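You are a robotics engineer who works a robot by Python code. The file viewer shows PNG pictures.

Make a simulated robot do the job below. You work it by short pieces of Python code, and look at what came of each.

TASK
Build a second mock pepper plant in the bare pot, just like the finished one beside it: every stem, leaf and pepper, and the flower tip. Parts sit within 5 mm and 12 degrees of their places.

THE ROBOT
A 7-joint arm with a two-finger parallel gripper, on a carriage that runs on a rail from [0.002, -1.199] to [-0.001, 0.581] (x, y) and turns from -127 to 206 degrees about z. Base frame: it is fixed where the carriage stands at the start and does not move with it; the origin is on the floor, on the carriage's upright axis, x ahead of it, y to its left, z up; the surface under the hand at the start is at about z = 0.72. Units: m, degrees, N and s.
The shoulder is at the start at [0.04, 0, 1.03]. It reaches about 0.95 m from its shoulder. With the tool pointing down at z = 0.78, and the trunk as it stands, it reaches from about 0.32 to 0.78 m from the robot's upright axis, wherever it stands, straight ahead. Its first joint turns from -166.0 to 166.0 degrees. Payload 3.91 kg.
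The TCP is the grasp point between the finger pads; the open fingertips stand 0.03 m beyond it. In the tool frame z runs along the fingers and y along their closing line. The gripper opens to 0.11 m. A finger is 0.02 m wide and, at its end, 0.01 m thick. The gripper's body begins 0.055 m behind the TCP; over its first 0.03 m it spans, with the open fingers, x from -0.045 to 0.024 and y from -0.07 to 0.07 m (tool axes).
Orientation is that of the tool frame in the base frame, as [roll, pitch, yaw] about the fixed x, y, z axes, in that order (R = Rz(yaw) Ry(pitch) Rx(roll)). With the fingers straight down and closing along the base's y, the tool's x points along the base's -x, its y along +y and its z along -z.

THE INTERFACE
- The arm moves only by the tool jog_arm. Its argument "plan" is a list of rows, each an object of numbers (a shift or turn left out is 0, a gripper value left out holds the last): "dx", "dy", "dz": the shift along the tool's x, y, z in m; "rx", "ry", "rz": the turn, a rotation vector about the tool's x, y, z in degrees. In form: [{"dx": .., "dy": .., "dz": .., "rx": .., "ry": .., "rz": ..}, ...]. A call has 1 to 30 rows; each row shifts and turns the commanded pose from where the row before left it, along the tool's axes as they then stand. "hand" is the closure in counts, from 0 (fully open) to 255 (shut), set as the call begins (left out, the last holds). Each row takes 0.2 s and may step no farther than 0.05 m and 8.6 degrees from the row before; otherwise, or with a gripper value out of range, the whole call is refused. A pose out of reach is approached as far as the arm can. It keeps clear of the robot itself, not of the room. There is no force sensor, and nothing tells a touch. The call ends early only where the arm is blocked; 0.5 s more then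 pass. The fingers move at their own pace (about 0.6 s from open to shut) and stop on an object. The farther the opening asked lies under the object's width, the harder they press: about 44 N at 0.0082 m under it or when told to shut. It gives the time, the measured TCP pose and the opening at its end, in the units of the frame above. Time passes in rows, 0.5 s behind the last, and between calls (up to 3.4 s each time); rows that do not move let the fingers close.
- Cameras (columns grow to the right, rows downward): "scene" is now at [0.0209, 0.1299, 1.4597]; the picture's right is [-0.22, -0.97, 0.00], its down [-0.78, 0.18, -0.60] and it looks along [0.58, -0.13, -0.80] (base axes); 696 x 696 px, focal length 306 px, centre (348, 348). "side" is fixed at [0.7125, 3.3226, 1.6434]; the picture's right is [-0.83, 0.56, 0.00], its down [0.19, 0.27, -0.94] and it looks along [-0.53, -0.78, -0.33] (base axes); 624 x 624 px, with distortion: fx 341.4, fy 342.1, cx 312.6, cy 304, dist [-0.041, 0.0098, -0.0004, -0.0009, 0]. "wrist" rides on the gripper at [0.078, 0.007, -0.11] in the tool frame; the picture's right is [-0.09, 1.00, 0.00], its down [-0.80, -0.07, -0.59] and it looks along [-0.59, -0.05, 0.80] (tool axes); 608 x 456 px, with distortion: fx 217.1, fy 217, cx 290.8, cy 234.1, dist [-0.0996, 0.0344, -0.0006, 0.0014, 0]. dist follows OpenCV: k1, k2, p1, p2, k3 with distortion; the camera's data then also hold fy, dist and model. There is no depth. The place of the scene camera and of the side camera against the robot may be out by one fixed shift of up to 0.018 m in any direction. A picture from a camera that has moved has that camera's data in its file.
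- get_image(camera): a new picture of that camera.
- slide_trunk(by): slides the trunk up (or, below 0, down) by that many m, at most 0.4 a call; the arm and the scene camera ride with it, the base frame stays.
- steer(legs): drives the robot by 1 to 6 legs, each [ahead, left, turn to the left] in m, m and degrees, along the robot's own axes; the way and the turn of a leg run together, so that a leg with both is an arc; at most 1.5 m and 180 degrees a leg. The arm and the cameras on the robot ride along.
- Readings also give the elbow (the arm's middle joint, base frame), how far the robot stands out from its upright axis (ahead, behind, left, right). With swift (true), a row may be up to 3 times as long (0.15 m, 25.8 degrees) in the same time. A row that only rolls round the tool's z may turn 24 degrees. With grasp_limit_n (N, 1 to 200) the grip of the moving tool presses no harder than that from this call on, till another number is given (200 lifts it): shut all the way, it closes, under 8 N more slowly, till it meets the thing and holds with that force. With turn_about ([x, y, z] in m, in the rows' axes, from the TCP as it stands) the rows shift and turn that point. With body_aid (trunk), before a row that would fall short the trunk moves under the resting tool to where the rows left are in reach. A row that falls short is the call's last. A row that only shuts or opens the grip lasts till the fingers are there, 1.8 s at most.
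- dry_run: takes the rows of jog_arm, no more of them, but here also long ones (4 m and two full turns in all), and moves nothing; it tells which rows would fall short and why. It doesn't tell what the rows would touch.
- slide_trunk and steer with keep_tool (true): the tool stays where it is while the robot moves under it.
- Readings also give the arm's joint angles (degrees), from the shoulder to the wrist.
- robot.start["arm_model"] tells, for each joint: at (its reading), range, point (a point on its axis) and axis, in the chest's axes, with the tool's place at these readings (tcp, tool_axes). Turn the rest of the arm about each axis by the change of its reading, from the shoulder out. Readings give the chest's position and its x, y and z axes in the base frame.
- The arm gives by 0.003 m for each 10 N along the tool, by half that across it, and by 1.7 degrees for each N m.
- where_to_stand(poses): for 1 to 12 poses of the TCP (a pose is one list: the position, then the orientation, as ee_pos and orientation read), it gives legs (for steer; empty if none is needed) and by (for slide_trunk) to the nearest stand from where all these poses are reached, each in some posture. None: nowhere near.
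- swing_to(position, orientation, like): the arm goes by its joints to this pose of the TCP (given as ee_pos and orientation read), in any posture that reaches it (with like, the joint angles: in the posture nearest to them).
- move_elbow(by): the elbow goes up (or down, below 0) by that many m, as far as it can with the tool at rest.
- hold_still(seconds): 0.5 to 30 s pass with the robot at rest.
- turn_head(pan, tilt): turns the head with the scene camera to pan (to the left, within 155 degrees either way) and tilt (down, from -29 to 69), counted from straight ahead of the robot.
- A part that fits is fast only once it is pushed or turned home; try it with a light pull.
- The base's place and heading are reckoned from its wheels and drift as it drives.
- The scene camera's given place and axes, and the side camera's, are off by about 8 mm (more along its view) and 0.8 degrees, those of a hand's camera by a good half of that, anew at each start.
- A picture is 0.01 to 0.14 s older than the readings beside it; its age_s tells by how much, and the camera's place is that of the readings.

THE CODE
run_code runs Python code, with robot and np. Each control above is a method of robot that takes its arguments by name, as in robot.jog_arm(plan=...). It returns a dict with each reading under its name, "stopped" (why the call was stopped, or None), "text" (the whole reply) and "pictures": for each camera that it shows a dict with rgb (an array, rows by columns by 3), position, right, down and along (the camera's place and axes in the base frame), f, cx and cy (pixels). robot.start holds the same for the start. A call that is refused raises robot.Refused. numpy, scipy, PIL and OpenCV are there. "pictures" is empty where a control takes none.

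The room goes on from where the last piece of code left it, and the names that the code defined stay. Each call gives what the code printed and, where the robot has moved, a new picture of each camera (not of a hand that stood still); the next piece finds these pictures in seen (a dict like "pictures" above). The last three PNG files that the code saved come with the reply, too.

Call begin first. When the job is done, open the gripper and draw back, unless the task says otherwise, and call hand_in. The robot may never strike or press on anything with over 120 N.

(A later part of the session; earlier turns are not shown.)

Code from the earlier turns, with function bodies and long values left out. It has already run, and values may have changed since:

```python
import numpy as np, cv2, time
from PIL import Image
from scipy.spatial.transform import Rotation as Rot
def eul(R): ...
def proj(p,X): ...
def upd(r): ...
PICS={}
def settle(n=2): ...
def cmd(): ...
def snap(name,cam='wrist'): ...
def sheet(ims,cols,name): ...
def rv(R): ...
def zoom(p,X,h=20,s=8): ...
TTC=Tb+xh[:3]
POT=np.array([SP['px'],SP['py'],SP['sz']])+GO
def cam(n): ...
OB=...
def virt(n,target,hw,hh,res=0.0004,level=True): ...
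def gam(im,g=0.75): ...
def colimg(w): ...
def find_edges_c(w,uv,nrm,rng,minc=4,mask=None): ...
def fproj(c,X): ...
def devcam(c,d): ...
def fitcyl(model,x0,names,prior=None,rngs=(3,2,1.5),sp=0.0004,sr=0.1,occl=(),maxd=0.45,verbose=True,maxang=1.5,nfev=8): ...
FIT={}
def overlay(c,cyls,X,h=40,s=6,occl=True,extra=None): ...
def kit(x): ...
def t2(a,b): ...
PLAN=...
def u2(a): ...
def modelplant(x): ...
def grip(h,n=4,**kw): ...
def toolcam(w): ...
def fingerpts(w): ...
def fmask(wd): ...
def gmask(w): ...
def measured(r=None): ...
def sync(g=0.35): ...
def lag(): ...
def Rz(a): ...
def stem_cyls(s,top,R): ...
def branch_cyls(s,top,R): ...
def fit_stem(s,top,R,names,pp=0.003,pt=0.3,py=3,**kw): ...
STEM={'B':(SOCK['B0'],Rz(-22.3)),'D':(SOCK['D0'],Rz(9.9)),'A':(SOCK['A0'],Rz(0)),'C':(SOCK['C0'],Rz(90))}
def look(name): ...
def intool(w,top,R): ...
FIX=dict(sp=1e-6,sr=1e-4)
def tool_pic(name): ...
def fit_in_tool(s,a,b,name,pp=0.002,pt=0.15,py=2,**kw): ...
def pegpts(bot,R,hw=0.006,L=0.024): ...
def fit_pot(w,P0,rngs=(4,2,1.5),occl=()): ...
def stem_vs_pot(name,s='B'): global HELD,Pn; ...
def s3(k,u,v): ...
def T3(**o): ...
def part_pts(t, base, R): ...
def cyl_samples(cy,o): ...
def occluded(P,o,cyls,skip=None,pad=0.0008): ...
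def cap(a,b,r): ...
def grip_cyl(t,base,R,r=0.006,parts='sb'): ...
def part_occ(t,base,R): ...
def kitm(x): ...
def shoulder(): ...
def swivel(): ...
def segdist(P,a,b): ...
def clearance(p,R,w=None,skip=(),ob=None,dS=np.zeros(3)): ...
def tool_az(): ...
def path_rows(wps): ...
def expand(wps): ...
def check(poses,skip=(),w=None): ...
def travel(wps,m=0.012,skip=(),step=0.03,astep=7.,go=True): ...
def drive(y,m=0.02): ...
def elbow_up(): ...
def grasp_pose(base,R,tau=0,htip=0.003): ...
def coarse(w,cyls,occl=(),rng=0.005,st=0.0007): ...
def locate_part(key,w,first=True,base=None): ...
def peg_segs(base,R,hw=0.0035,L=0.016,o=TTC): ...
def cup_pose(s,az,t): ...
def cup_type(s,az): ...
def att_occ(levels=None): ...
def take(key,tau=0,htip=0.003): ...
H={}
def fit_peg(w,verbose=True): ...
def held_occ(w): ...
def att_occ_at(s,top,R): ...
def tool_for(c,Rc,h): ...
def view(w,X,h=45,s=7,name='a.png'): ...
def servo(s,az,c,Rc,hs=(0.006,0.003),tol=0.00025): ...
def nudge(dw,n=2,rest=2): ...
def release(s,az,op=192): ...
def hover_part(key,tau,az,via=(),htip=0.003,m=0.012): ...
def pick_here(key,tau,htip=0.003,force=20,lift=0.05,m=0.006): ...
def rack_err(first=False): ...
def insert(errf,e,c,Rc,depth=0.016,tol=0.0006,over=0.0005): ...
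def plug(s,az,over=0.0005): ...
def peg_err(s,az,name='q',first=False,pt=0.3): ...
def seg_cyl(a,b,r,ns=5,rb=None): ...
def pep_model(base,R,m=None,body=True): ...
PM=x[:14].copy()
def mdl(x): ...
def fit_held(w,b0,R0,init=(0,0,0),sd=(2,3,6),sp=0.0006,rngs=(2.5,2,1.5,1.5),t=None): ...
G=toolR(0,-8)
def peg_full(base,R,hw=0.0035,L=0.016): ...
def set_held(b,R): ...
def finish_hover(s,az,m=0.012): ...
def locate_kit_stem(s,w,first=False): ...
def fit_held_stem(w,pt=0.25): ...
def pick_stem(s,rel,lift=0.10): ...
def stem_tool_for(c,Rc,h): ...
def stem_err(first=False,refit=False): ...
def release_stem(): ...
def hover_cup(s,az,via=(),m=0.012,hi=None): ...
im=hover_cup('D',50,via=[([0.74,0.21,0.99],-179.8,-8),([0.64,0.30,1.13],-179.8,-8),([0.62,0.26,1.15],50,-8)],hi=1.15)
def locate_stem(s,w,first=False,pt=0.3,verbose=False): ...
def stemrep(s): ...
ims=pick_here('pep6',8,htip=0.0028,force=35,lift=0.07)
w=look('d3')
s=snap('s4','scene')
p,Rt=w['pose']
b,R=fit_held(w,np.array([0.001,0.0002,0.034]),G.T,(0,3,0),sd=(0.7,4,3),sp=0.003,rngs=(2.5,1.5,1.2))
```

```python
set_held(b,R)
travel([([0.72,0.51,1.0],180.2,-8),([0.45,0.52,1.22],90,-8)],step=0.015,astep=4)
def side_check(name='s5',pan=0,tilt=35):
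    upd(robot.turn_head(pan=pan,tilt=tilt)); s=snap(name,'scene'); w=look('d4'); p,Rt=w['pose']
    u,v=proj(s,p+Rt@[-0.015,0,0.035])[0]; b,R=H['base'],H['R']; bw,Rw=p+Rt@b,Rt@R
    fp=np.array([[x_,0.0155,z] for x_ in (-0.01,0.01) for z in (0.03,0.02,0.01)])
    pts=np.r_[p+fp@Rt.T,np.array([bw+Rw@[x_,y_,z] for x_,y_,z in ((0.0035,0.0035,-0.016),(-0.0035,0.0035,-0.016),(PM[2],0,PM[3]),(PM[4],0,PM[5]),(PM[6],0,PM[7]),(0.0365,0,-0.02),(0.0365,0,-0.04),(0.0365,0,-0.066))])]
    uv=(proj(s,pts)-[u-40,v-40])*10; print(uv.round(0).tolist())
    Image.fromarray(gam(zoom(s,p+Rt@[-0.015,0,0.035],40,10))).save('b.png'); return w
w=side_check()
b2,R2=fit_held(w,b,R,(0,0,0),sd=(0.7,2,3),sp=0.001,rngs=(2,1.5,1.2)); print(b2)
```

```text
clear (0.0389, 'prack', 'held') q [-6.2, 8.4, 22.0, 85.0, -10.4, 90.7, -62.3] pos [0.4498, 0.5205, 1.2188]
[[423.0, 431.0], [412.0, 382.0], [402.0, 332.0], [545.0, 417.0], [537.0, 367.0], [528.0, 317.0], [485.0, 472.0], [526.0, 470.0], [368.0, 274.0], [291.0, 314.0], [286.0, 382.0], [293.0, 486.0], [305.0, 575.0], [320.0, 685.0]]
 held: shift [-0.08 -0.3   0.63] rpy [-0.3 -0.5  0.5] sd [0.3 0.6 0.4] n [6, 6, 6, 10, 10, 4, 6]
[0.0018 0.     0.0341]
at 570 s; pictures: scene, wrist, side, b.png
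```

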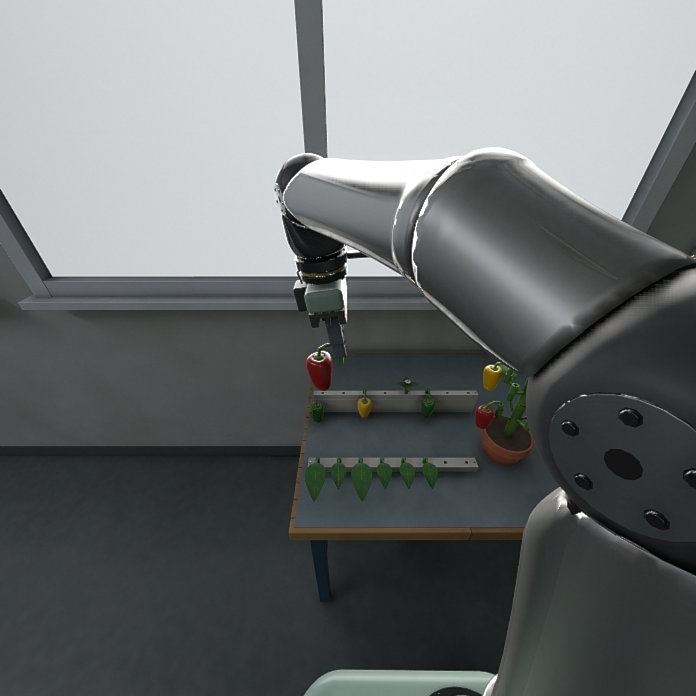

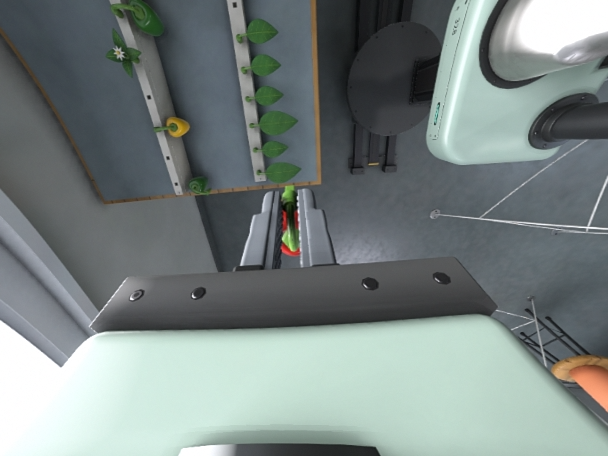

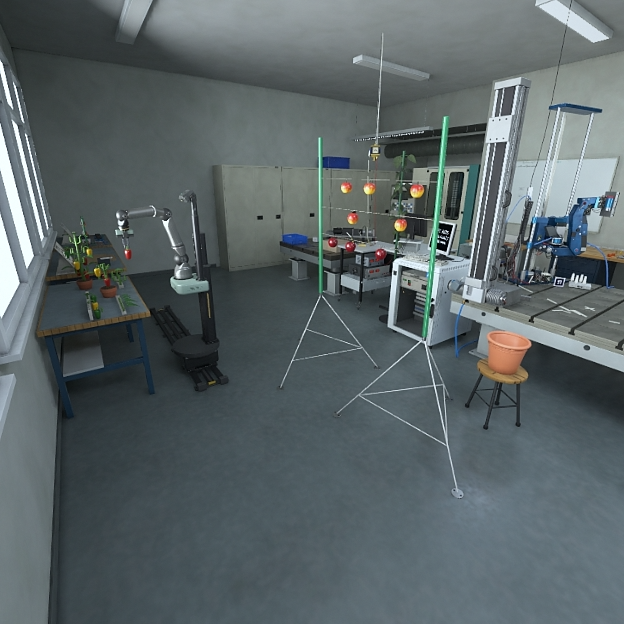

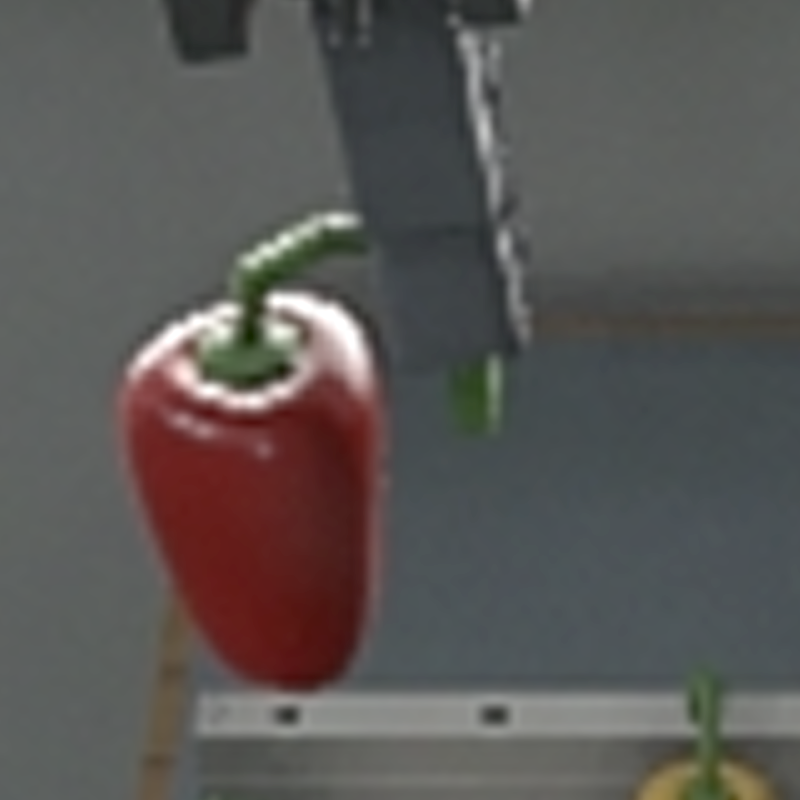

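```python
tipc=b2+R2@[0,0,-0.016]; dr=(tipc-TTC)/np.linalg.norm(tipc-TTC); sh=dr*(0.004/(dr@-R2[:,2]))
b3,R3=fit_held(w,b2+sh,R2,(0,0,0),sd=(0.7,2,3),sp=0.0005,rngs=(2,1.5,1.2)); print(b3,eul(G@R3))
set_held(b3,R3); upd(robot.turn_head(pan=-12.8,tilt=53.5))
travel([([0.50,0.36,1.17],-135,-8)],step=0.015,astep=4)
im=hover_cup('D',-135,hi=1.16)
sheet([im]+plug('D',-135),3,'a.png')
```

```text
held: shift [-0.01 -0.02  0.09] rpy [-0.3  0.1 -0.4] sd [0.3 0.6 0.4] n [6, 6, 6, 10, 10, 3, 6]
[ 0.     -0.0002  0.038 ] [-0.5216  2.8828 -0.5166]
clear (0.3916, 'stemD', 'arm') q [-4.0, 6.2, -6.8, 94.8, 7.1, 73.7, 130.4] pos [0.4981, 0.36, 1.171]
clear (0.0613, 'stemD', 'held') q [27.1, 38.2, -16.3, 50.2, 18.2, 92.0, 95.5] pos [0.5674, 0.0228, 1.1585]
 peg [-0.17  0.65] [6, 6, 6]
Traceback (most recent call last):
  File "code78", line 6, in <module>
    im=hover_cup('D',-135,hi=1.16)
  File "code74", line 8, in hover_cup
    if np.linalg.norm(b1-b0)>0.0006: Image.fromarray(im).save('a.png'); raise RuntimeError('part moved in the fingers')
                                                                        ^^^^^^^^^^^^^^^^^^^^^^^^^^^^^^^^^^^^^^^^^^^^^^^
RuntimeError: part moved in the fingers
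at 588 s; pictures: scene, wrist, side, a.png
```

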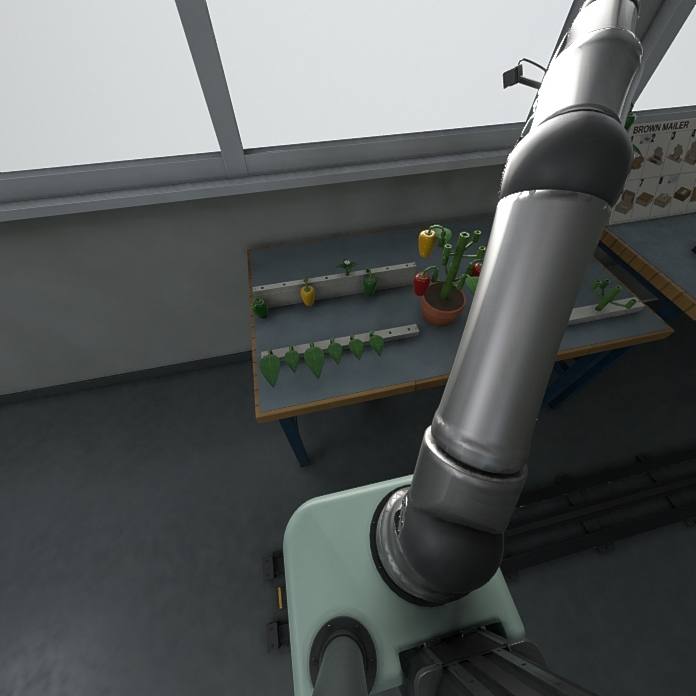

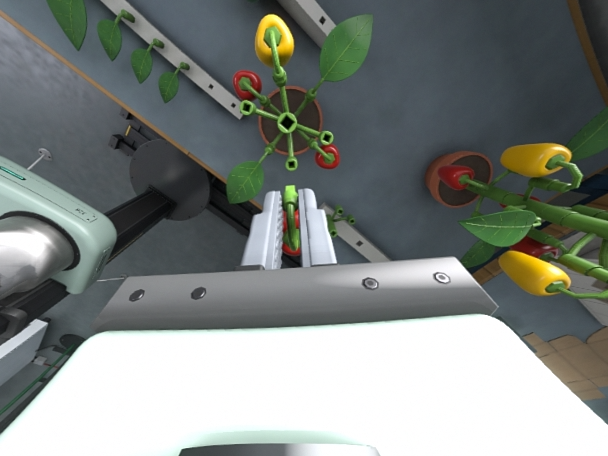

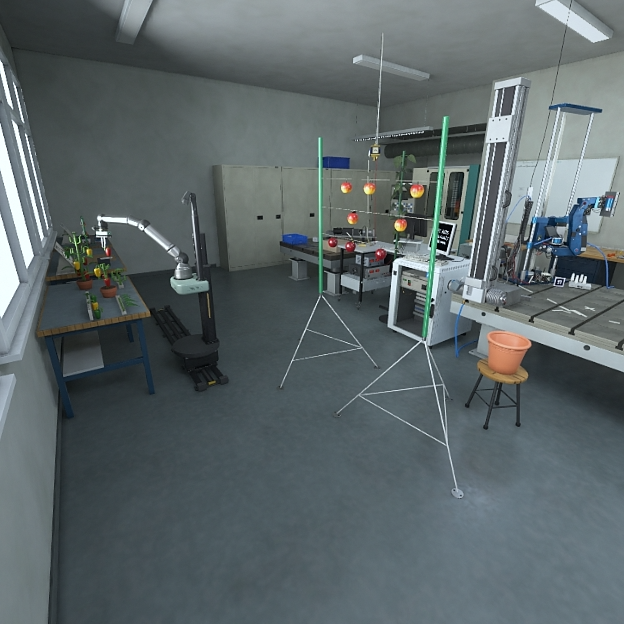

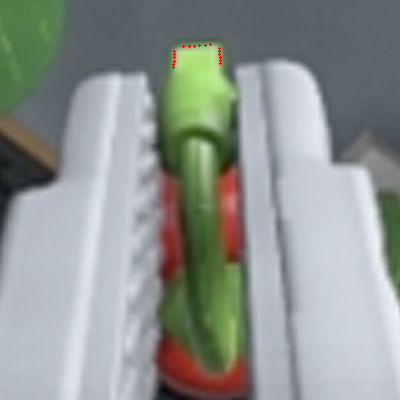

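```python
H['base']=fit_peg(PICS['h1']); print(H['base'])
finish_hover('D',-135)
sheet(plug('D',-135),3,'a.png')
```

```text
peg [-0.17  0.65] [6, 6, 6]
[0.0002 0.0004 0.0381]
 e [-0.4, -0.7, 22.2] [0.4, 0.1, 0.2]; e [-0.1, 0.9, 8.0] [-0.1, -0.2, 0.2]; e [-0.2, -0.0, 5.1] [-0.3, -0.1, 0.1]; e [-0.2, -0.0, 2.7] [-0.4, -0.3, 0.1]; e [0.3, -0.4, -1.1] [-0.4, -0.2, 0.2]; e [0.6, -0.4, -3.6] [-0.4, -0.5, 0.2]; e [0.5, -0.5, -8.0] [-0.9, -0.4, 0.1]; e [0.6, -0.5, -12.4] [-0.7, -0.4, 0.2]; e [0.6, -0.2, -14.5] [-0.8, -0.5, -0.2]; e [0.2, -0.1, -15.6] [-0.6, -0.2, -0.4]; final depth 15.6
open 0.0277
stem now [ 1.2 -0.4  0.1] [0.25 0.63 0.85]
at 603 s; pictures: scene, wrist, side, a.png
```

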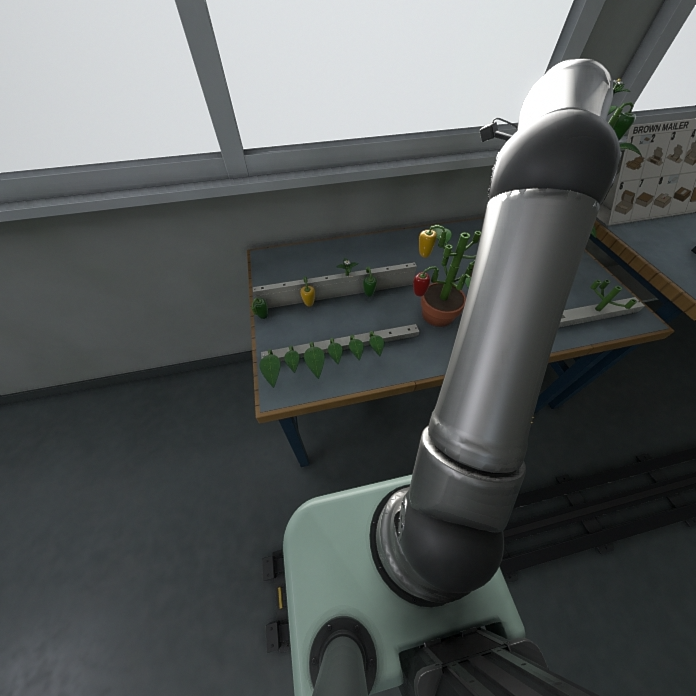

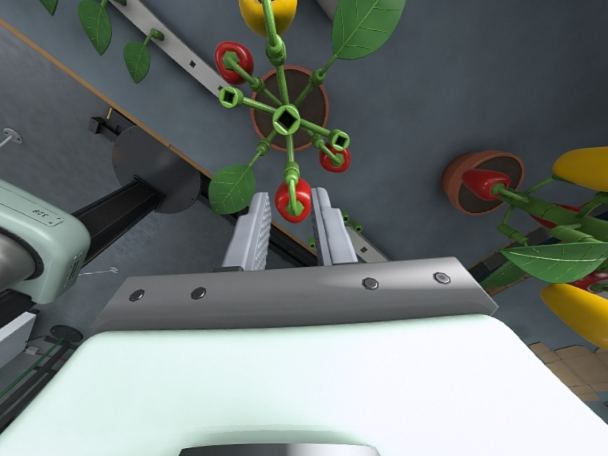

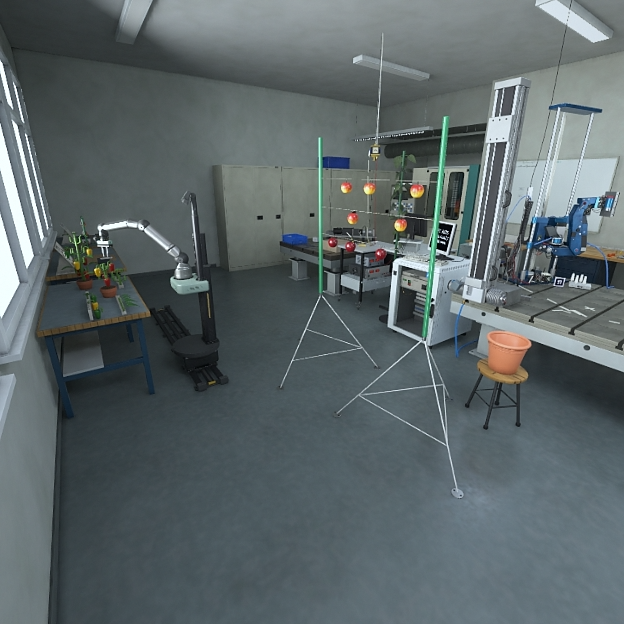

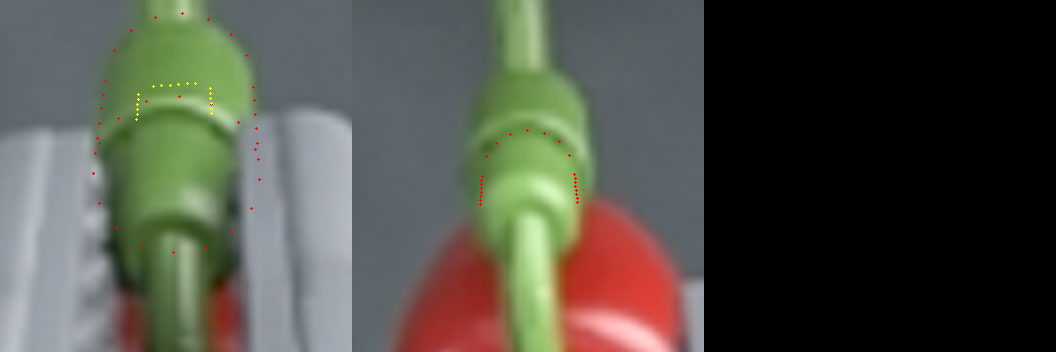

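```python
travel([([0.56,0.04,1.13],-135,-4),([0.52,0.40,1.08],0,0)]); grip(196)
drive(0.28)
hover_part('leaf5',0,180.2,via=[([0.54,0.46,0.98],180.2,0)])
ims=pick_here('leaf5',0); sheet(ims,2,'b.png')
im=hover_cup('D',-70,via=[([0.53,0.40,1.12],90,0),([0.56,0.22,1.13],-50,0)],hi=1.13)
sheet([im]+plug('D',-70),3,'a.png')
```

```text
clear (0.0526, 'D225', 'fing+') q [4.8, 15.4, 12.1, 97.6, -3.5, 67.4, 7.9] pos [0.5203, 0.3993, 1.0797]
base [0.002, 0.281, -0.5] (0.1984, 'stemD', 'body')
clear (0.0324, 'leaf6', 'fing-') q [4.3, 49.5, 35.5, 97.9, -38.3, 45.2, -131.2] pos [0.548, 0.47, 0.8177]
 part leaf5 shift [ 0.02 -2.12  0.28] own [0.21 0.01 0.  ] n 23
 descent clearance (0.0211, 'leaf4', 'fb+')
 part leaf5 shift [-0.65 -1.05  0.01] own [ 0.22 -0.   -0.  ] n 23
 to go [-1.21  0.82 -2.88]
 part leaf5 shift [-0.57 -0.85 -0.14] own [ 0.24  0.12 -0.  ] n 22
 to go [ 0.05 -0.13 -0.36]
 width 0.0106
 peg [-0.56  0.22] [6, 6, 6]
 held [ 0.56  0.22 33.36] width 0.0106
clear (0.0557, 'leaf4', 'held') q [21.3, 42.2, -7.3, 46.5, 5.0, 91.6, 43.1] pos [0.6215, 0.0111, 1.1304]
 peg [ 0.12 -0.39] [6, 6, 6]
 e [-1.5, 1.4, 23.3] [0.5, -0.7, 0.0]; e [1.0, -1.0, 8.7] [-0.2, -0.2, 0.0]; e [0.1, -0.2, 5.1] [-0.3, -0.3, 0.0]; e [-0.5, 0.8, 1.7] [-0.2, -0.2, 0.1]; e [0.1, 0.2, 7.0] [-0.4, -0.3, 0.0]; e [-0.0, 0.2, 5.5] [-0.3, -0.3, 0.1]; e [-0.1, 0.1, 1.5] [-0.4, -0.2, 0.1]; e [-0.2, -0.2, -0.9] [-0.2, -0.3, -0.0]; e [0.1, -0.2, -3.2] [-0.2, -0.1, -0.1]; e [0.1, -0.2, -8.0] [-0.3, -0.2, -0.2]; e [0.1, -0.1, -13.2] [-0.2, -0.5, 0.3]; e [0.1, -0.1, -13.7] [0.0, -0.6, 0.2]; e [-0.0, -0.1, -15.3] [-0.0, -0.8, 0.3]; final depth 15.3
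open 0.027
stem now [ 0.9 -0.8  0.6] [0.03 0.1  0.57]
at 661 s; pictures: scene, wrist, side, b.png, a.png
```

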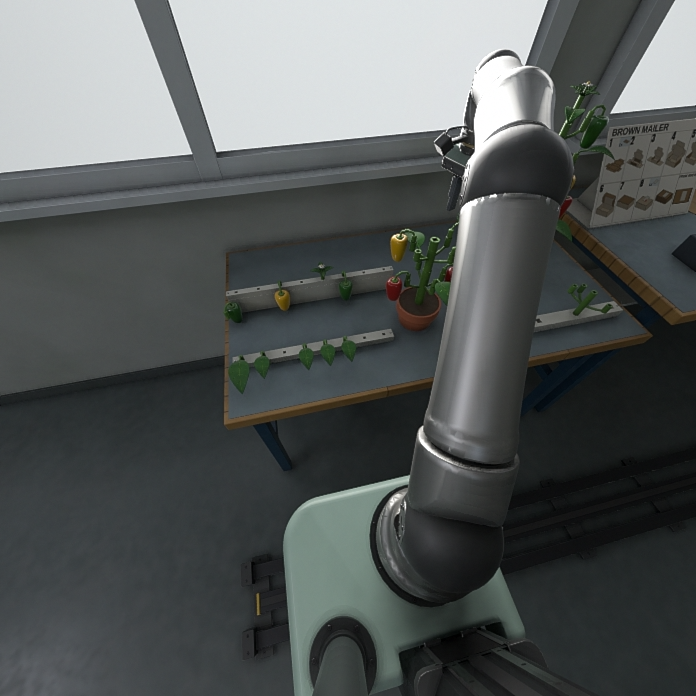

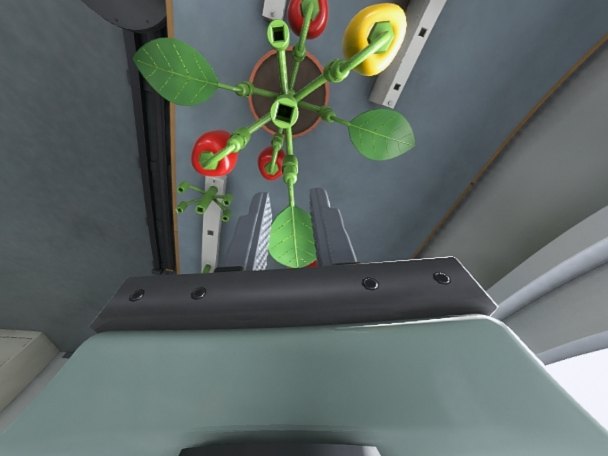

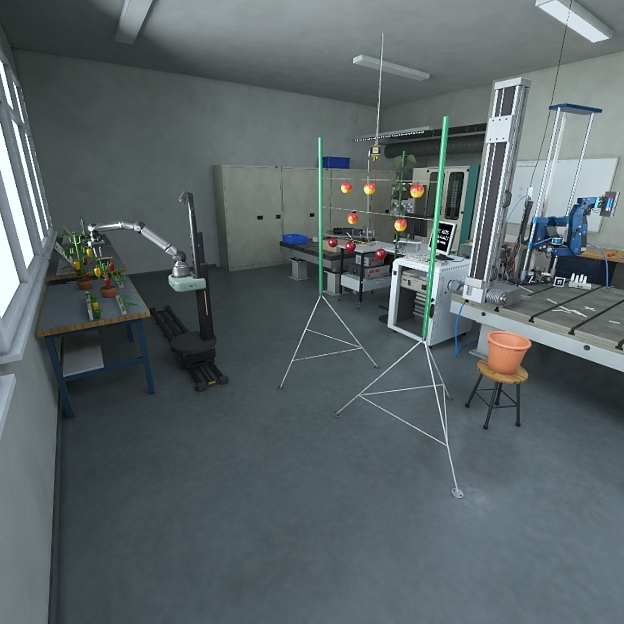

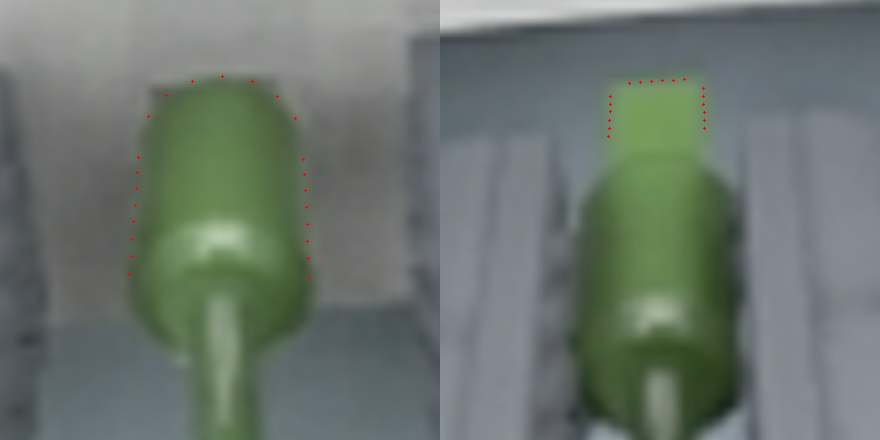

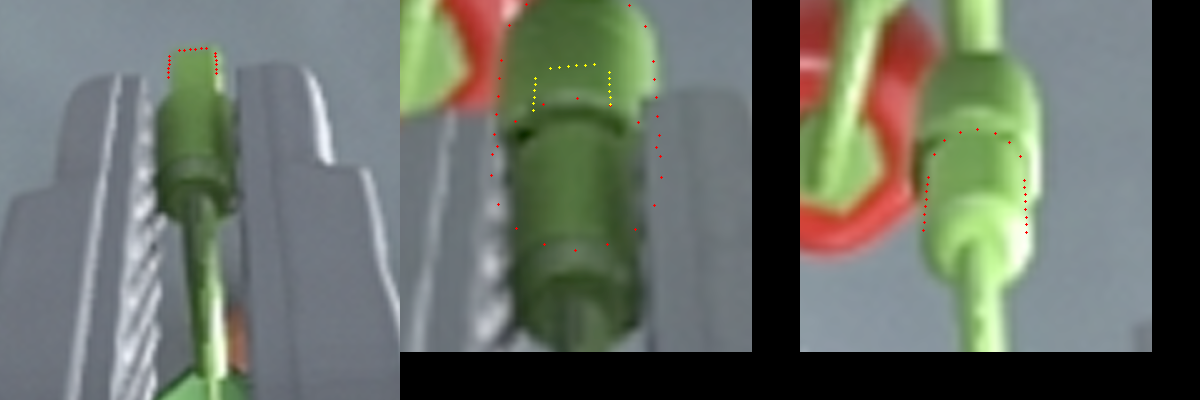

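```python
travel([([0.61,0.04,1.14],-70,0),([0.52,0.45,1.08],90,0)]); grip(196)
hover_part('leaf7',0,180.2,via=[([0.54,0.57,0.98],180.2,0)])
ims=pick_here('leaf7',0)
im=hover_cup('D',110,via=[([0.53,0.42,1.12],130,0)],hi=1.13)
sheet([im]+plug('D',110),3,'a.png')
```

```text
clear (0.0485, 'D290', 'fing-') q [3.3, 20.8, 30.1, 92.6, -11.2, 69.8, -61.3] pos [0.5177, 0.4498, 1.0795]
clear (0.0321, 'leaf6', 'fing+') q [-7.1, 55.6, 38.3, 86.3, -40.2, 52.3, -122.4] pos [0.5469, 0.5863, 0.8196]
 part leaf7 shift [ 0.36 -1.13 -0.25] own [ 0.16 -0.03  0.  ] n 23
 descent clearance (0.0216, 'leaf6', 'fb+')
 part leaf7 shift [ 0.19 -1.39 -0.24] own [ 0.11  0.02 -0.  ] n 23
 to go [-0.35  0.05 -1.58]
 part leaf7 shift [-0.43 -0.99 -0.19] own [-0.04  0.04 -0.  ] n 23
 to go [-1.41  0.4   0.05]
 part leaf7 shift [ 0.47 -0.57 -0.02] own [ 0.12  0.03 -0.  ] n 22
 to go [0.59 0.16 0.3 ]
 width 0.0109
 peg [-0.79  0.13] [6, 6, 6]
 held [ 0.79  0.13 32.7 ] width 0.0109
clear (0.0527, 'leaf6', 'held') q [34.8, 30.0, 28.4, 70.7, -13.9, 82.7, -118.2] pos [0.586, 0.1073, 1.1299]
 peg [-0.13  0.83] [6, 6, 4]
Traceback (most recent call last):
  File "code81", line 5, in <module>
    im=hover_cup('D',110,via=[([0.53,0.42,1.12],130,0)],hi=1.13)
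  File "code74", line 8, in hover_cup
    if np.linalg.norm(b1-b0)>0.0006: Image.fromarray(im).save('a.png'); raise RuntimeError('part moved in the fingers')
                                                                        ^^^^^^^^^^^^^^^^^^^^^^^^^^^^^^^^^^^^^^^^^^^^^^^
RuntimeError: part moved in the fingers
at 693 s; pictures: scene, wrist, side, a.png
```

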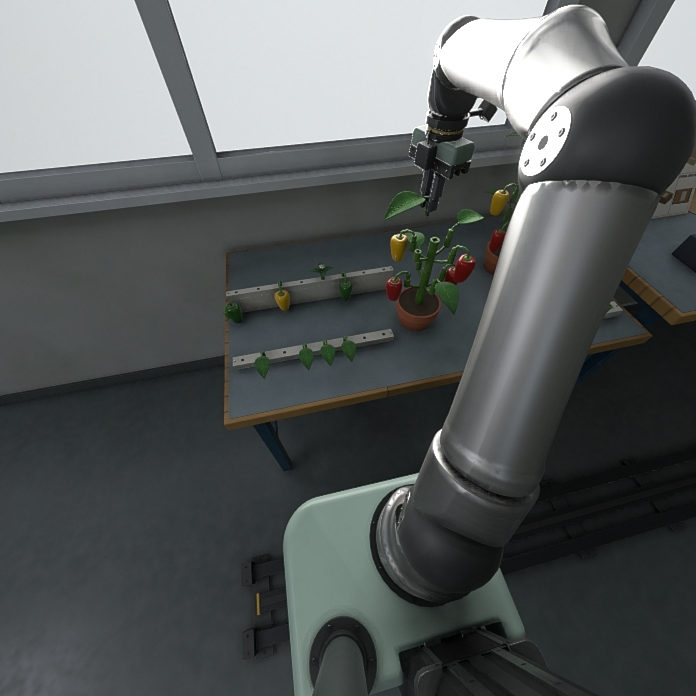

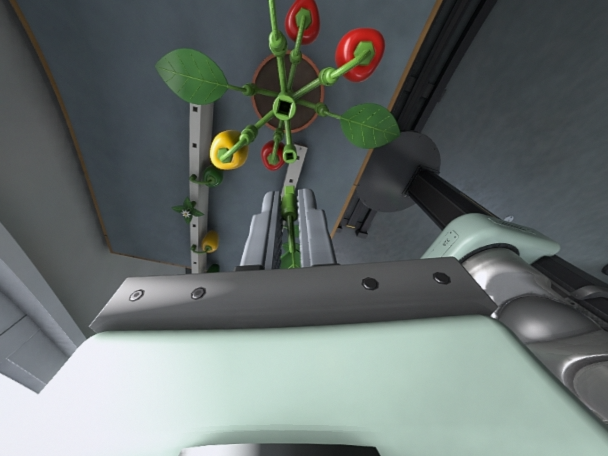

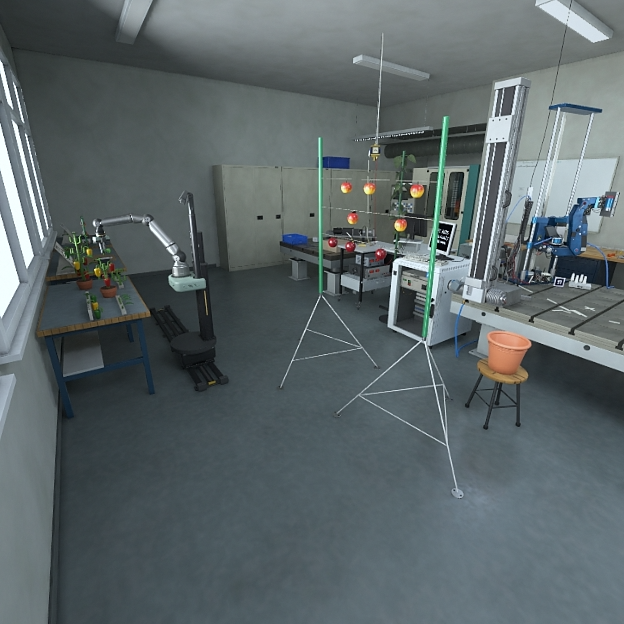

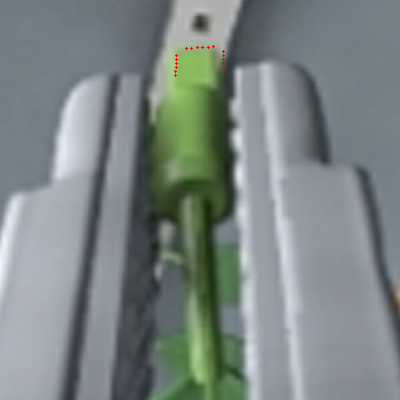

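```python
def hover_cup(s,az,via=(),m=0.012,hi=None):
    t=cup_type(s,az); assert t==H['t'],(t,H['t'])
    c,Rc=cup_pose(s,az,t); pt_,Rt_=tool_for(c,Rc,0.022)
    hi=hi or pt_[2]+(0.05 if t in 'Ll' else 0.10)
    travel(list(via)+[(np.r_[pt_[:2],hi],az,-H['tau'])],m=m,step=0.02,astep=5)
    w=look('h1'); b0=H['base']; b1=fit_peg(w); im=gam(overlay(toolcam(w),peg_segs(b1,H['R']),[-0.008,0,0.025],40,5))
    if abs((b1-b0)[0])>0.0006 or abs((b1-b0)[1])>0.0011: Image.fromarray(im).save('a.png'); raise RuntimeError('part moved in the fingers')
    H['base']=(b0+b1)/2; H['base'][1]=np.clip(H['base'][1],-0.0001,0.0003); finish_hover(s,az,m)
    return im
finish_hover('D',110)
sheet(plug('D',110),3,'a.png')
```

```text
e [0.2, 0.6, 21.4] [0.2, -0.0, -0.1]; e [0.1, -1.0, 7.9] [0.3, 0.0, -0.1]; e [0.6, -0.1, 4.8] [0.1, -0.0, -0.1]; e [0.4, -0.0, 2.8] [0.2, -0.0, -0.1]; e [-0.1, 0.1, -1.3] [0.2, -0.1, -0.0]; e [0.6, 0.0, -5.5] [0.3, 0.7, 0.2]; e [0.5, 0.4, -8.8] [0.2, 0.5, 0.2]; e [0.6, 0.2, -12.3] [0.2, 0.1, 0.2]; e [0.6, 0.1, -13.8] [0.2, 0.0, 0.1]; e [0.5, 0.1, -15.5] [0.0, -0.2, 0.1]; final depth 15.5
open 0.0267
stem now [ 0.8 -0.1  0.2] [ 0.02 -0.33  0.55]
at 707 s; pictures: scene, wrist, side, a.png
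```

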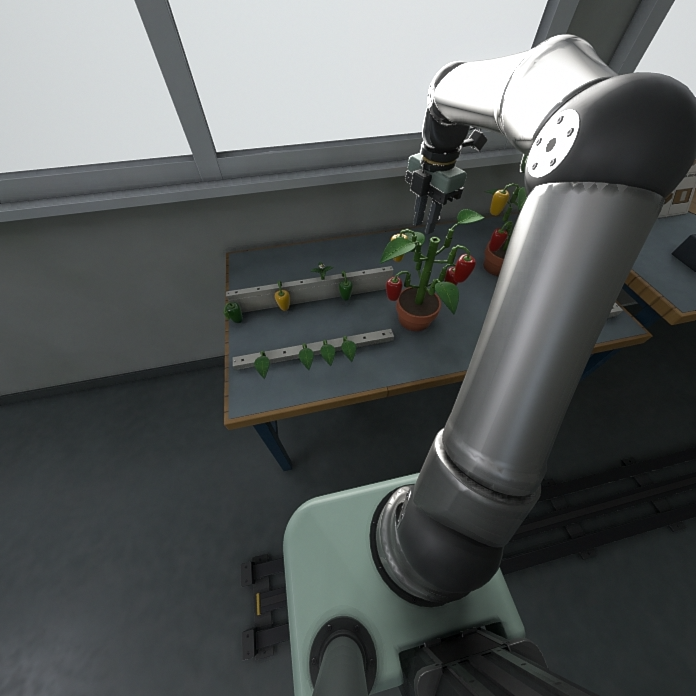

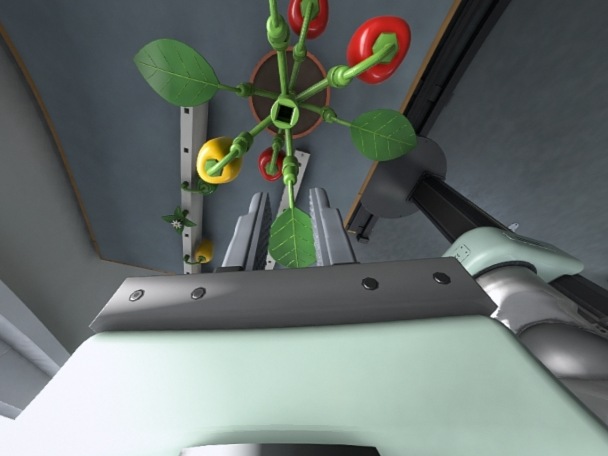

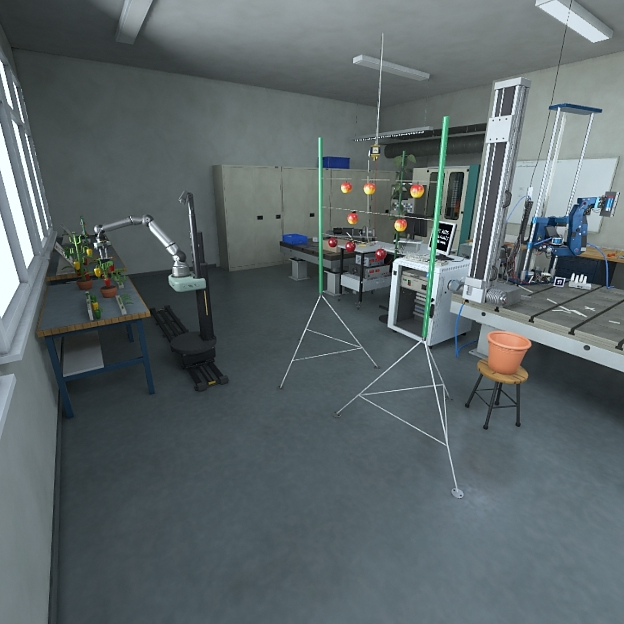

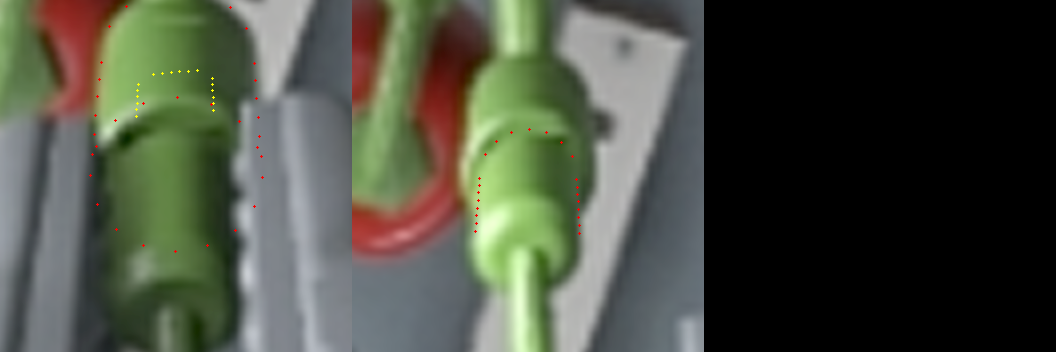

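```python
travel([([0.57,0.13,1.15],100,0),([0.36,0.28,1.15],0,0)])
upd(robot.slide_trunk(by=0.08,keep_tool=True)); settle(); sync(1.0); elbow_up()
drive(-0.12)
travel([([0.42,-0.16,1.05],0,0)])
w=pick_stem('A',0)
bot=H['base']+H['R']@[0,0,-0.09]
sheet([gam(overlay(toolcam(w),FIT['cyls'],[0,0,0.03],85,4)),gam(overlay(toolcam(w),[],bot,20,16,extra=pegpts(bot,H['R'],0.005)))],2,'a.png')
```

```text
clear (0.043, 'D110', 'fing+') q [29.4, -12.6, 25.0, 116.2, 5.4, 75.2, -6.9] pos [0.3611, 0.2802, 1.1498]
swivel 6 [31.5, -9.1, 28.8, 126.0, 4.9, 62.1, -5.9]
base [0.0004, -0.1209, -0.8] (0.1904, 'D110', 'fing-')
clear (0.1555, 'D225', 'body') q [31.0, 10.2, 27.7, 125.0, -6.5, 46.2, -0.3] pos [0.4189, -0.1617, 1.0498]
clear (0.0673, 'D225', 'body2') q [19.4, 37.5, 18.1, 116.7, -22.7, 29.2, 14.6] pos [0.4897, -0.1597, 0.8853]
 stem in tool [-0.97 -0.05 48.22] [179.8   0.  179.6] n 126
 stem in tool [0.49 1.01 4.63] [ 179.7    0.  -179.9] n 127
 stem in tool [-0.15 -0.36  2.21] [ 179.7    0.1 -179.9] n 121
 width 0.0186
 held change [-0.1   0.28  0.33] [0.14 0.04 0.02] tip [ -0.28  -0.59 116.53]
(array([-0.1,  0. , -0.9]), array([0.03, 0.08, 0.01]))
 held change [ 0.11 -0.21 -0.74] [-0.02 -0.09  0.21] tip [ -0.35  -0.78 115.79]
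at 735 s; pictures: scene, wrist, side, a.png
```

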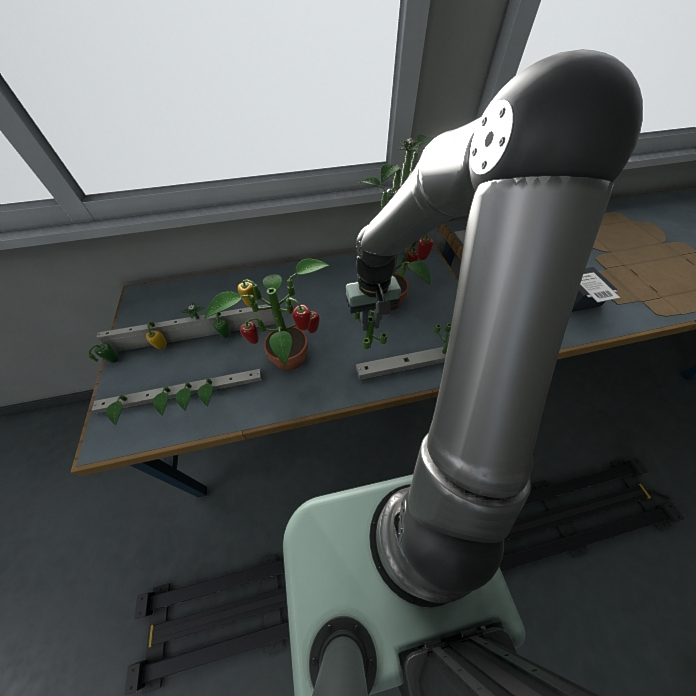

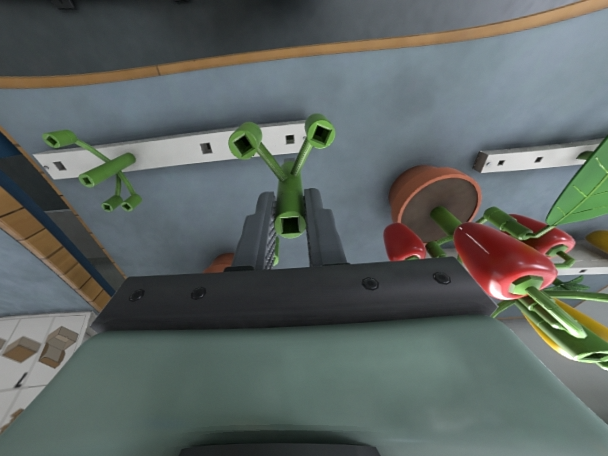

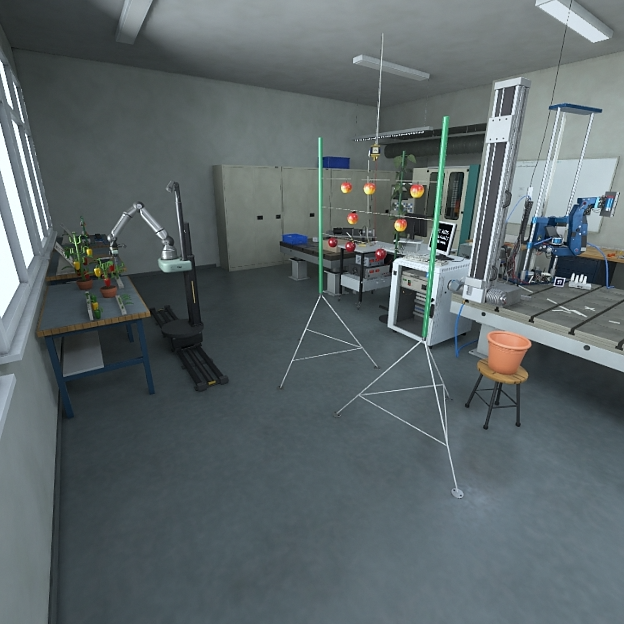

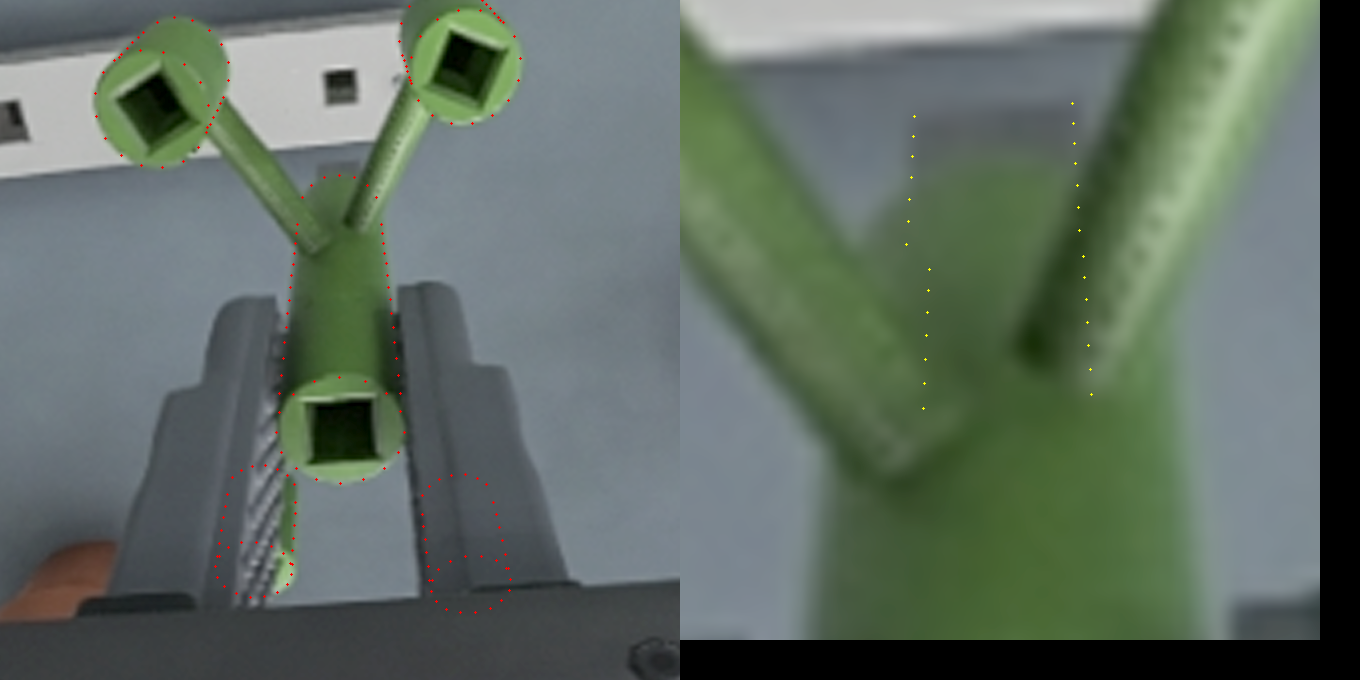

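```python
H['R']=Rot.from_euler('x',-0.17,degrees=True).as_matrix()@H['R']; print((H['base']+H['R']@[0,0,-0.114])*1e3)
c,Rc=STEM['D']; pt_,Rt_=stem_tool_for(c,Rc,0.035); print(pt_)
travel([([0.46,-0.17,1.20],0,0),(np.r_[pt_[:2],1.20],0,0),(pt_,0.4,0)],step=0.02)
w=look('b5'); fit_held_stem(w,0.1)
e,c,Rc,w=stem_err(True); stemrep('D')
Image.fromarray(gam(overlay(cam(w),FIT['cyls'],c,70,6))).save('a.png')
```

```text
[ -0.3482  -0.4374 115.7959]
[0.6029 0.0606 1.155 ]
clear (0.0348, 'stemD', 'held') q [0.7, 34.7, 31.9, 72.8, -18.2, 77.2, 29.4] pos [0.6026, 0.0606, 1.1543]
 held change [-0.19  0.11  0.19] [ 0.09  0.08 -0.23] tip [ -0.38  -0.51 115.98]
 e [-0.3, 0.0, 34.5] [-0.3, -0.3, -0.4] 90;D top vs nominal [ 1.  -0.5  0.7] [ 0.01 -0.05  0.27]
at 742 s; pictures: scene, wrist, side, a.png
```

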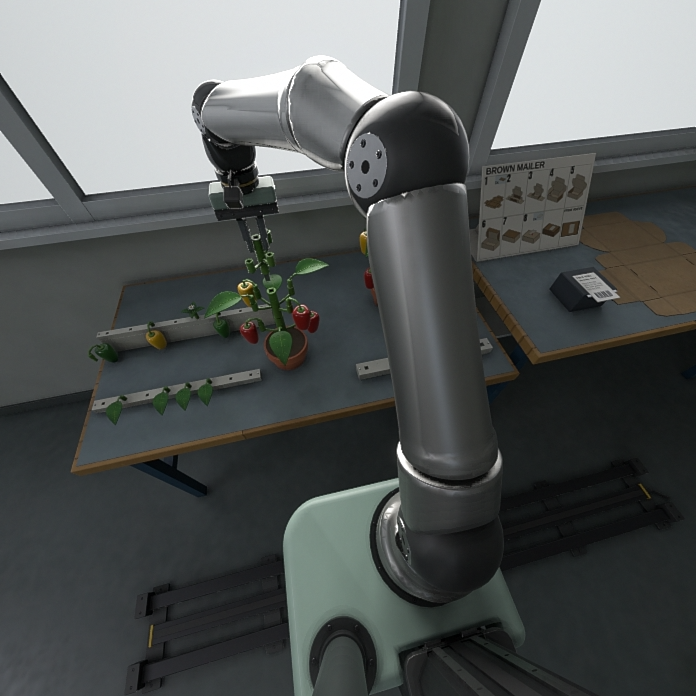

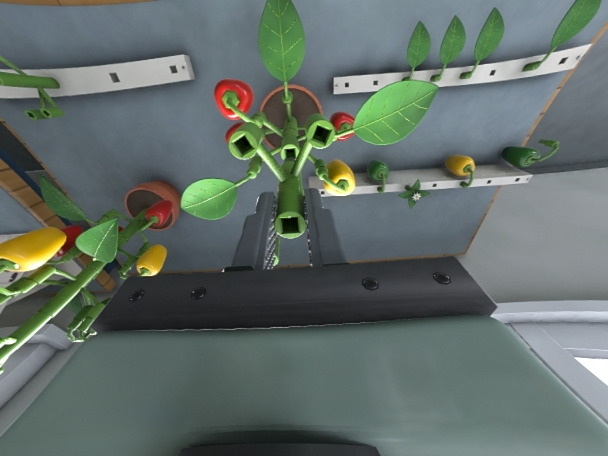

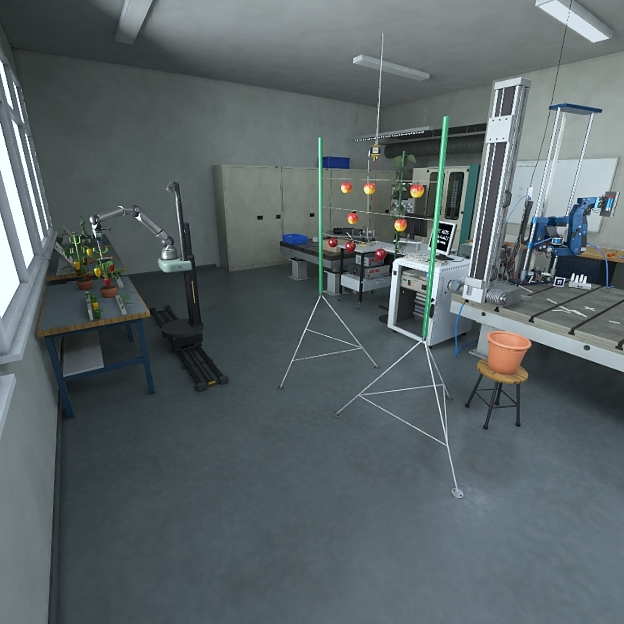

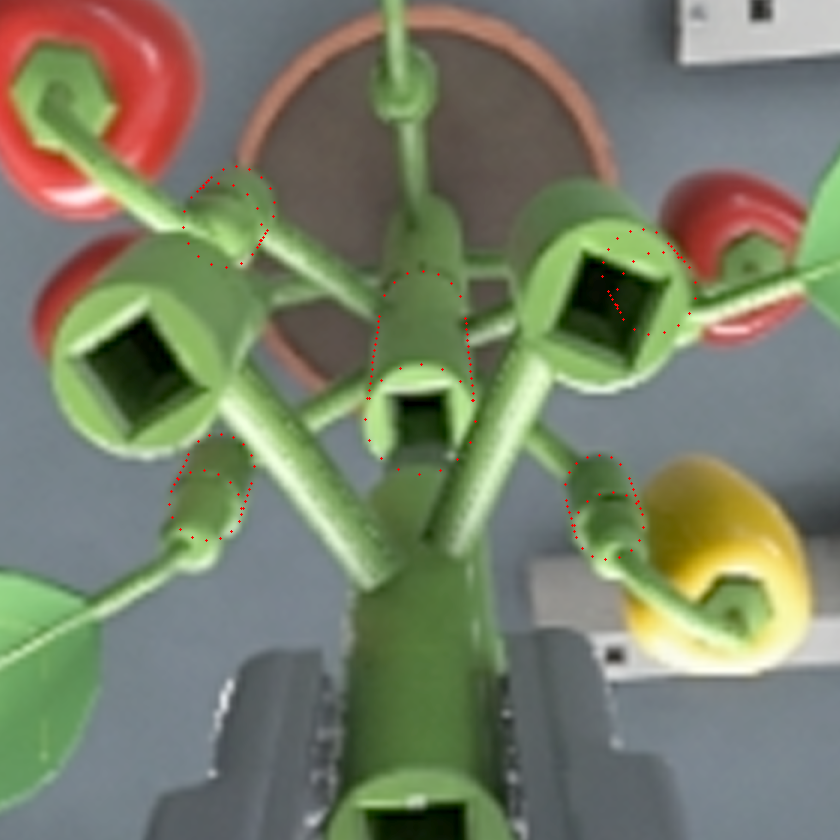

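```python
e,c,Rc,w=insert(stem_err,e,c,Rc,depth=0.024,over=0.002)
im=gam(overlay(cam(w),FIT['cyls'],c,45,6))
z1=cmd()[0][2]; nudge(-Rc[:,2]*0.0015); e,c,Rc,w=stem_err(); print(z1,cmd()[0][2])
Image.fromarray(im).save('a.png')
```

```text
e [-0.2, 0.6, 7.4] [0.2, 0.1, -0.2] 91; e [0.6, -0.6, 5.9] [0.3, 0.1, -0.1] 95; e [-0.2, -0.4, 1.5] [0.3, 0.2, -0.3] 92; e [-0.7, -0.2, -0.5] [0.3, 0.1, -0.0] 80; e [-0.4, 0.2, -3.2] [0.3, 0.2, 0.0] 74; e [0.1, 0.3, -7.0] [0.2, -0.0, -0.1] 80; e [0.1, -0.2, -12.3] [0.3, 0.1, 0.1] 80; e [0.5, -0.5, -17.3] [0.2, 0.1, -0.3] 78; e [-0.2, 0.3, -21.0] [0.2, 0.3, -0.2] 80; e [-0.1, 0.4, -22.5] [0.2, 0.2, -0.3] 78; e [-0.1, 0.3, -23.4] [0.1, 0.1, -0.2] 75; final depth 23.4
 e [0.0, 0.2, -24.2] [0.1, 0.1, -0.2] 75;1.096778912476602 1.0961450199091478
at 754 s; pictures: scene, wrist, side, a.png
```

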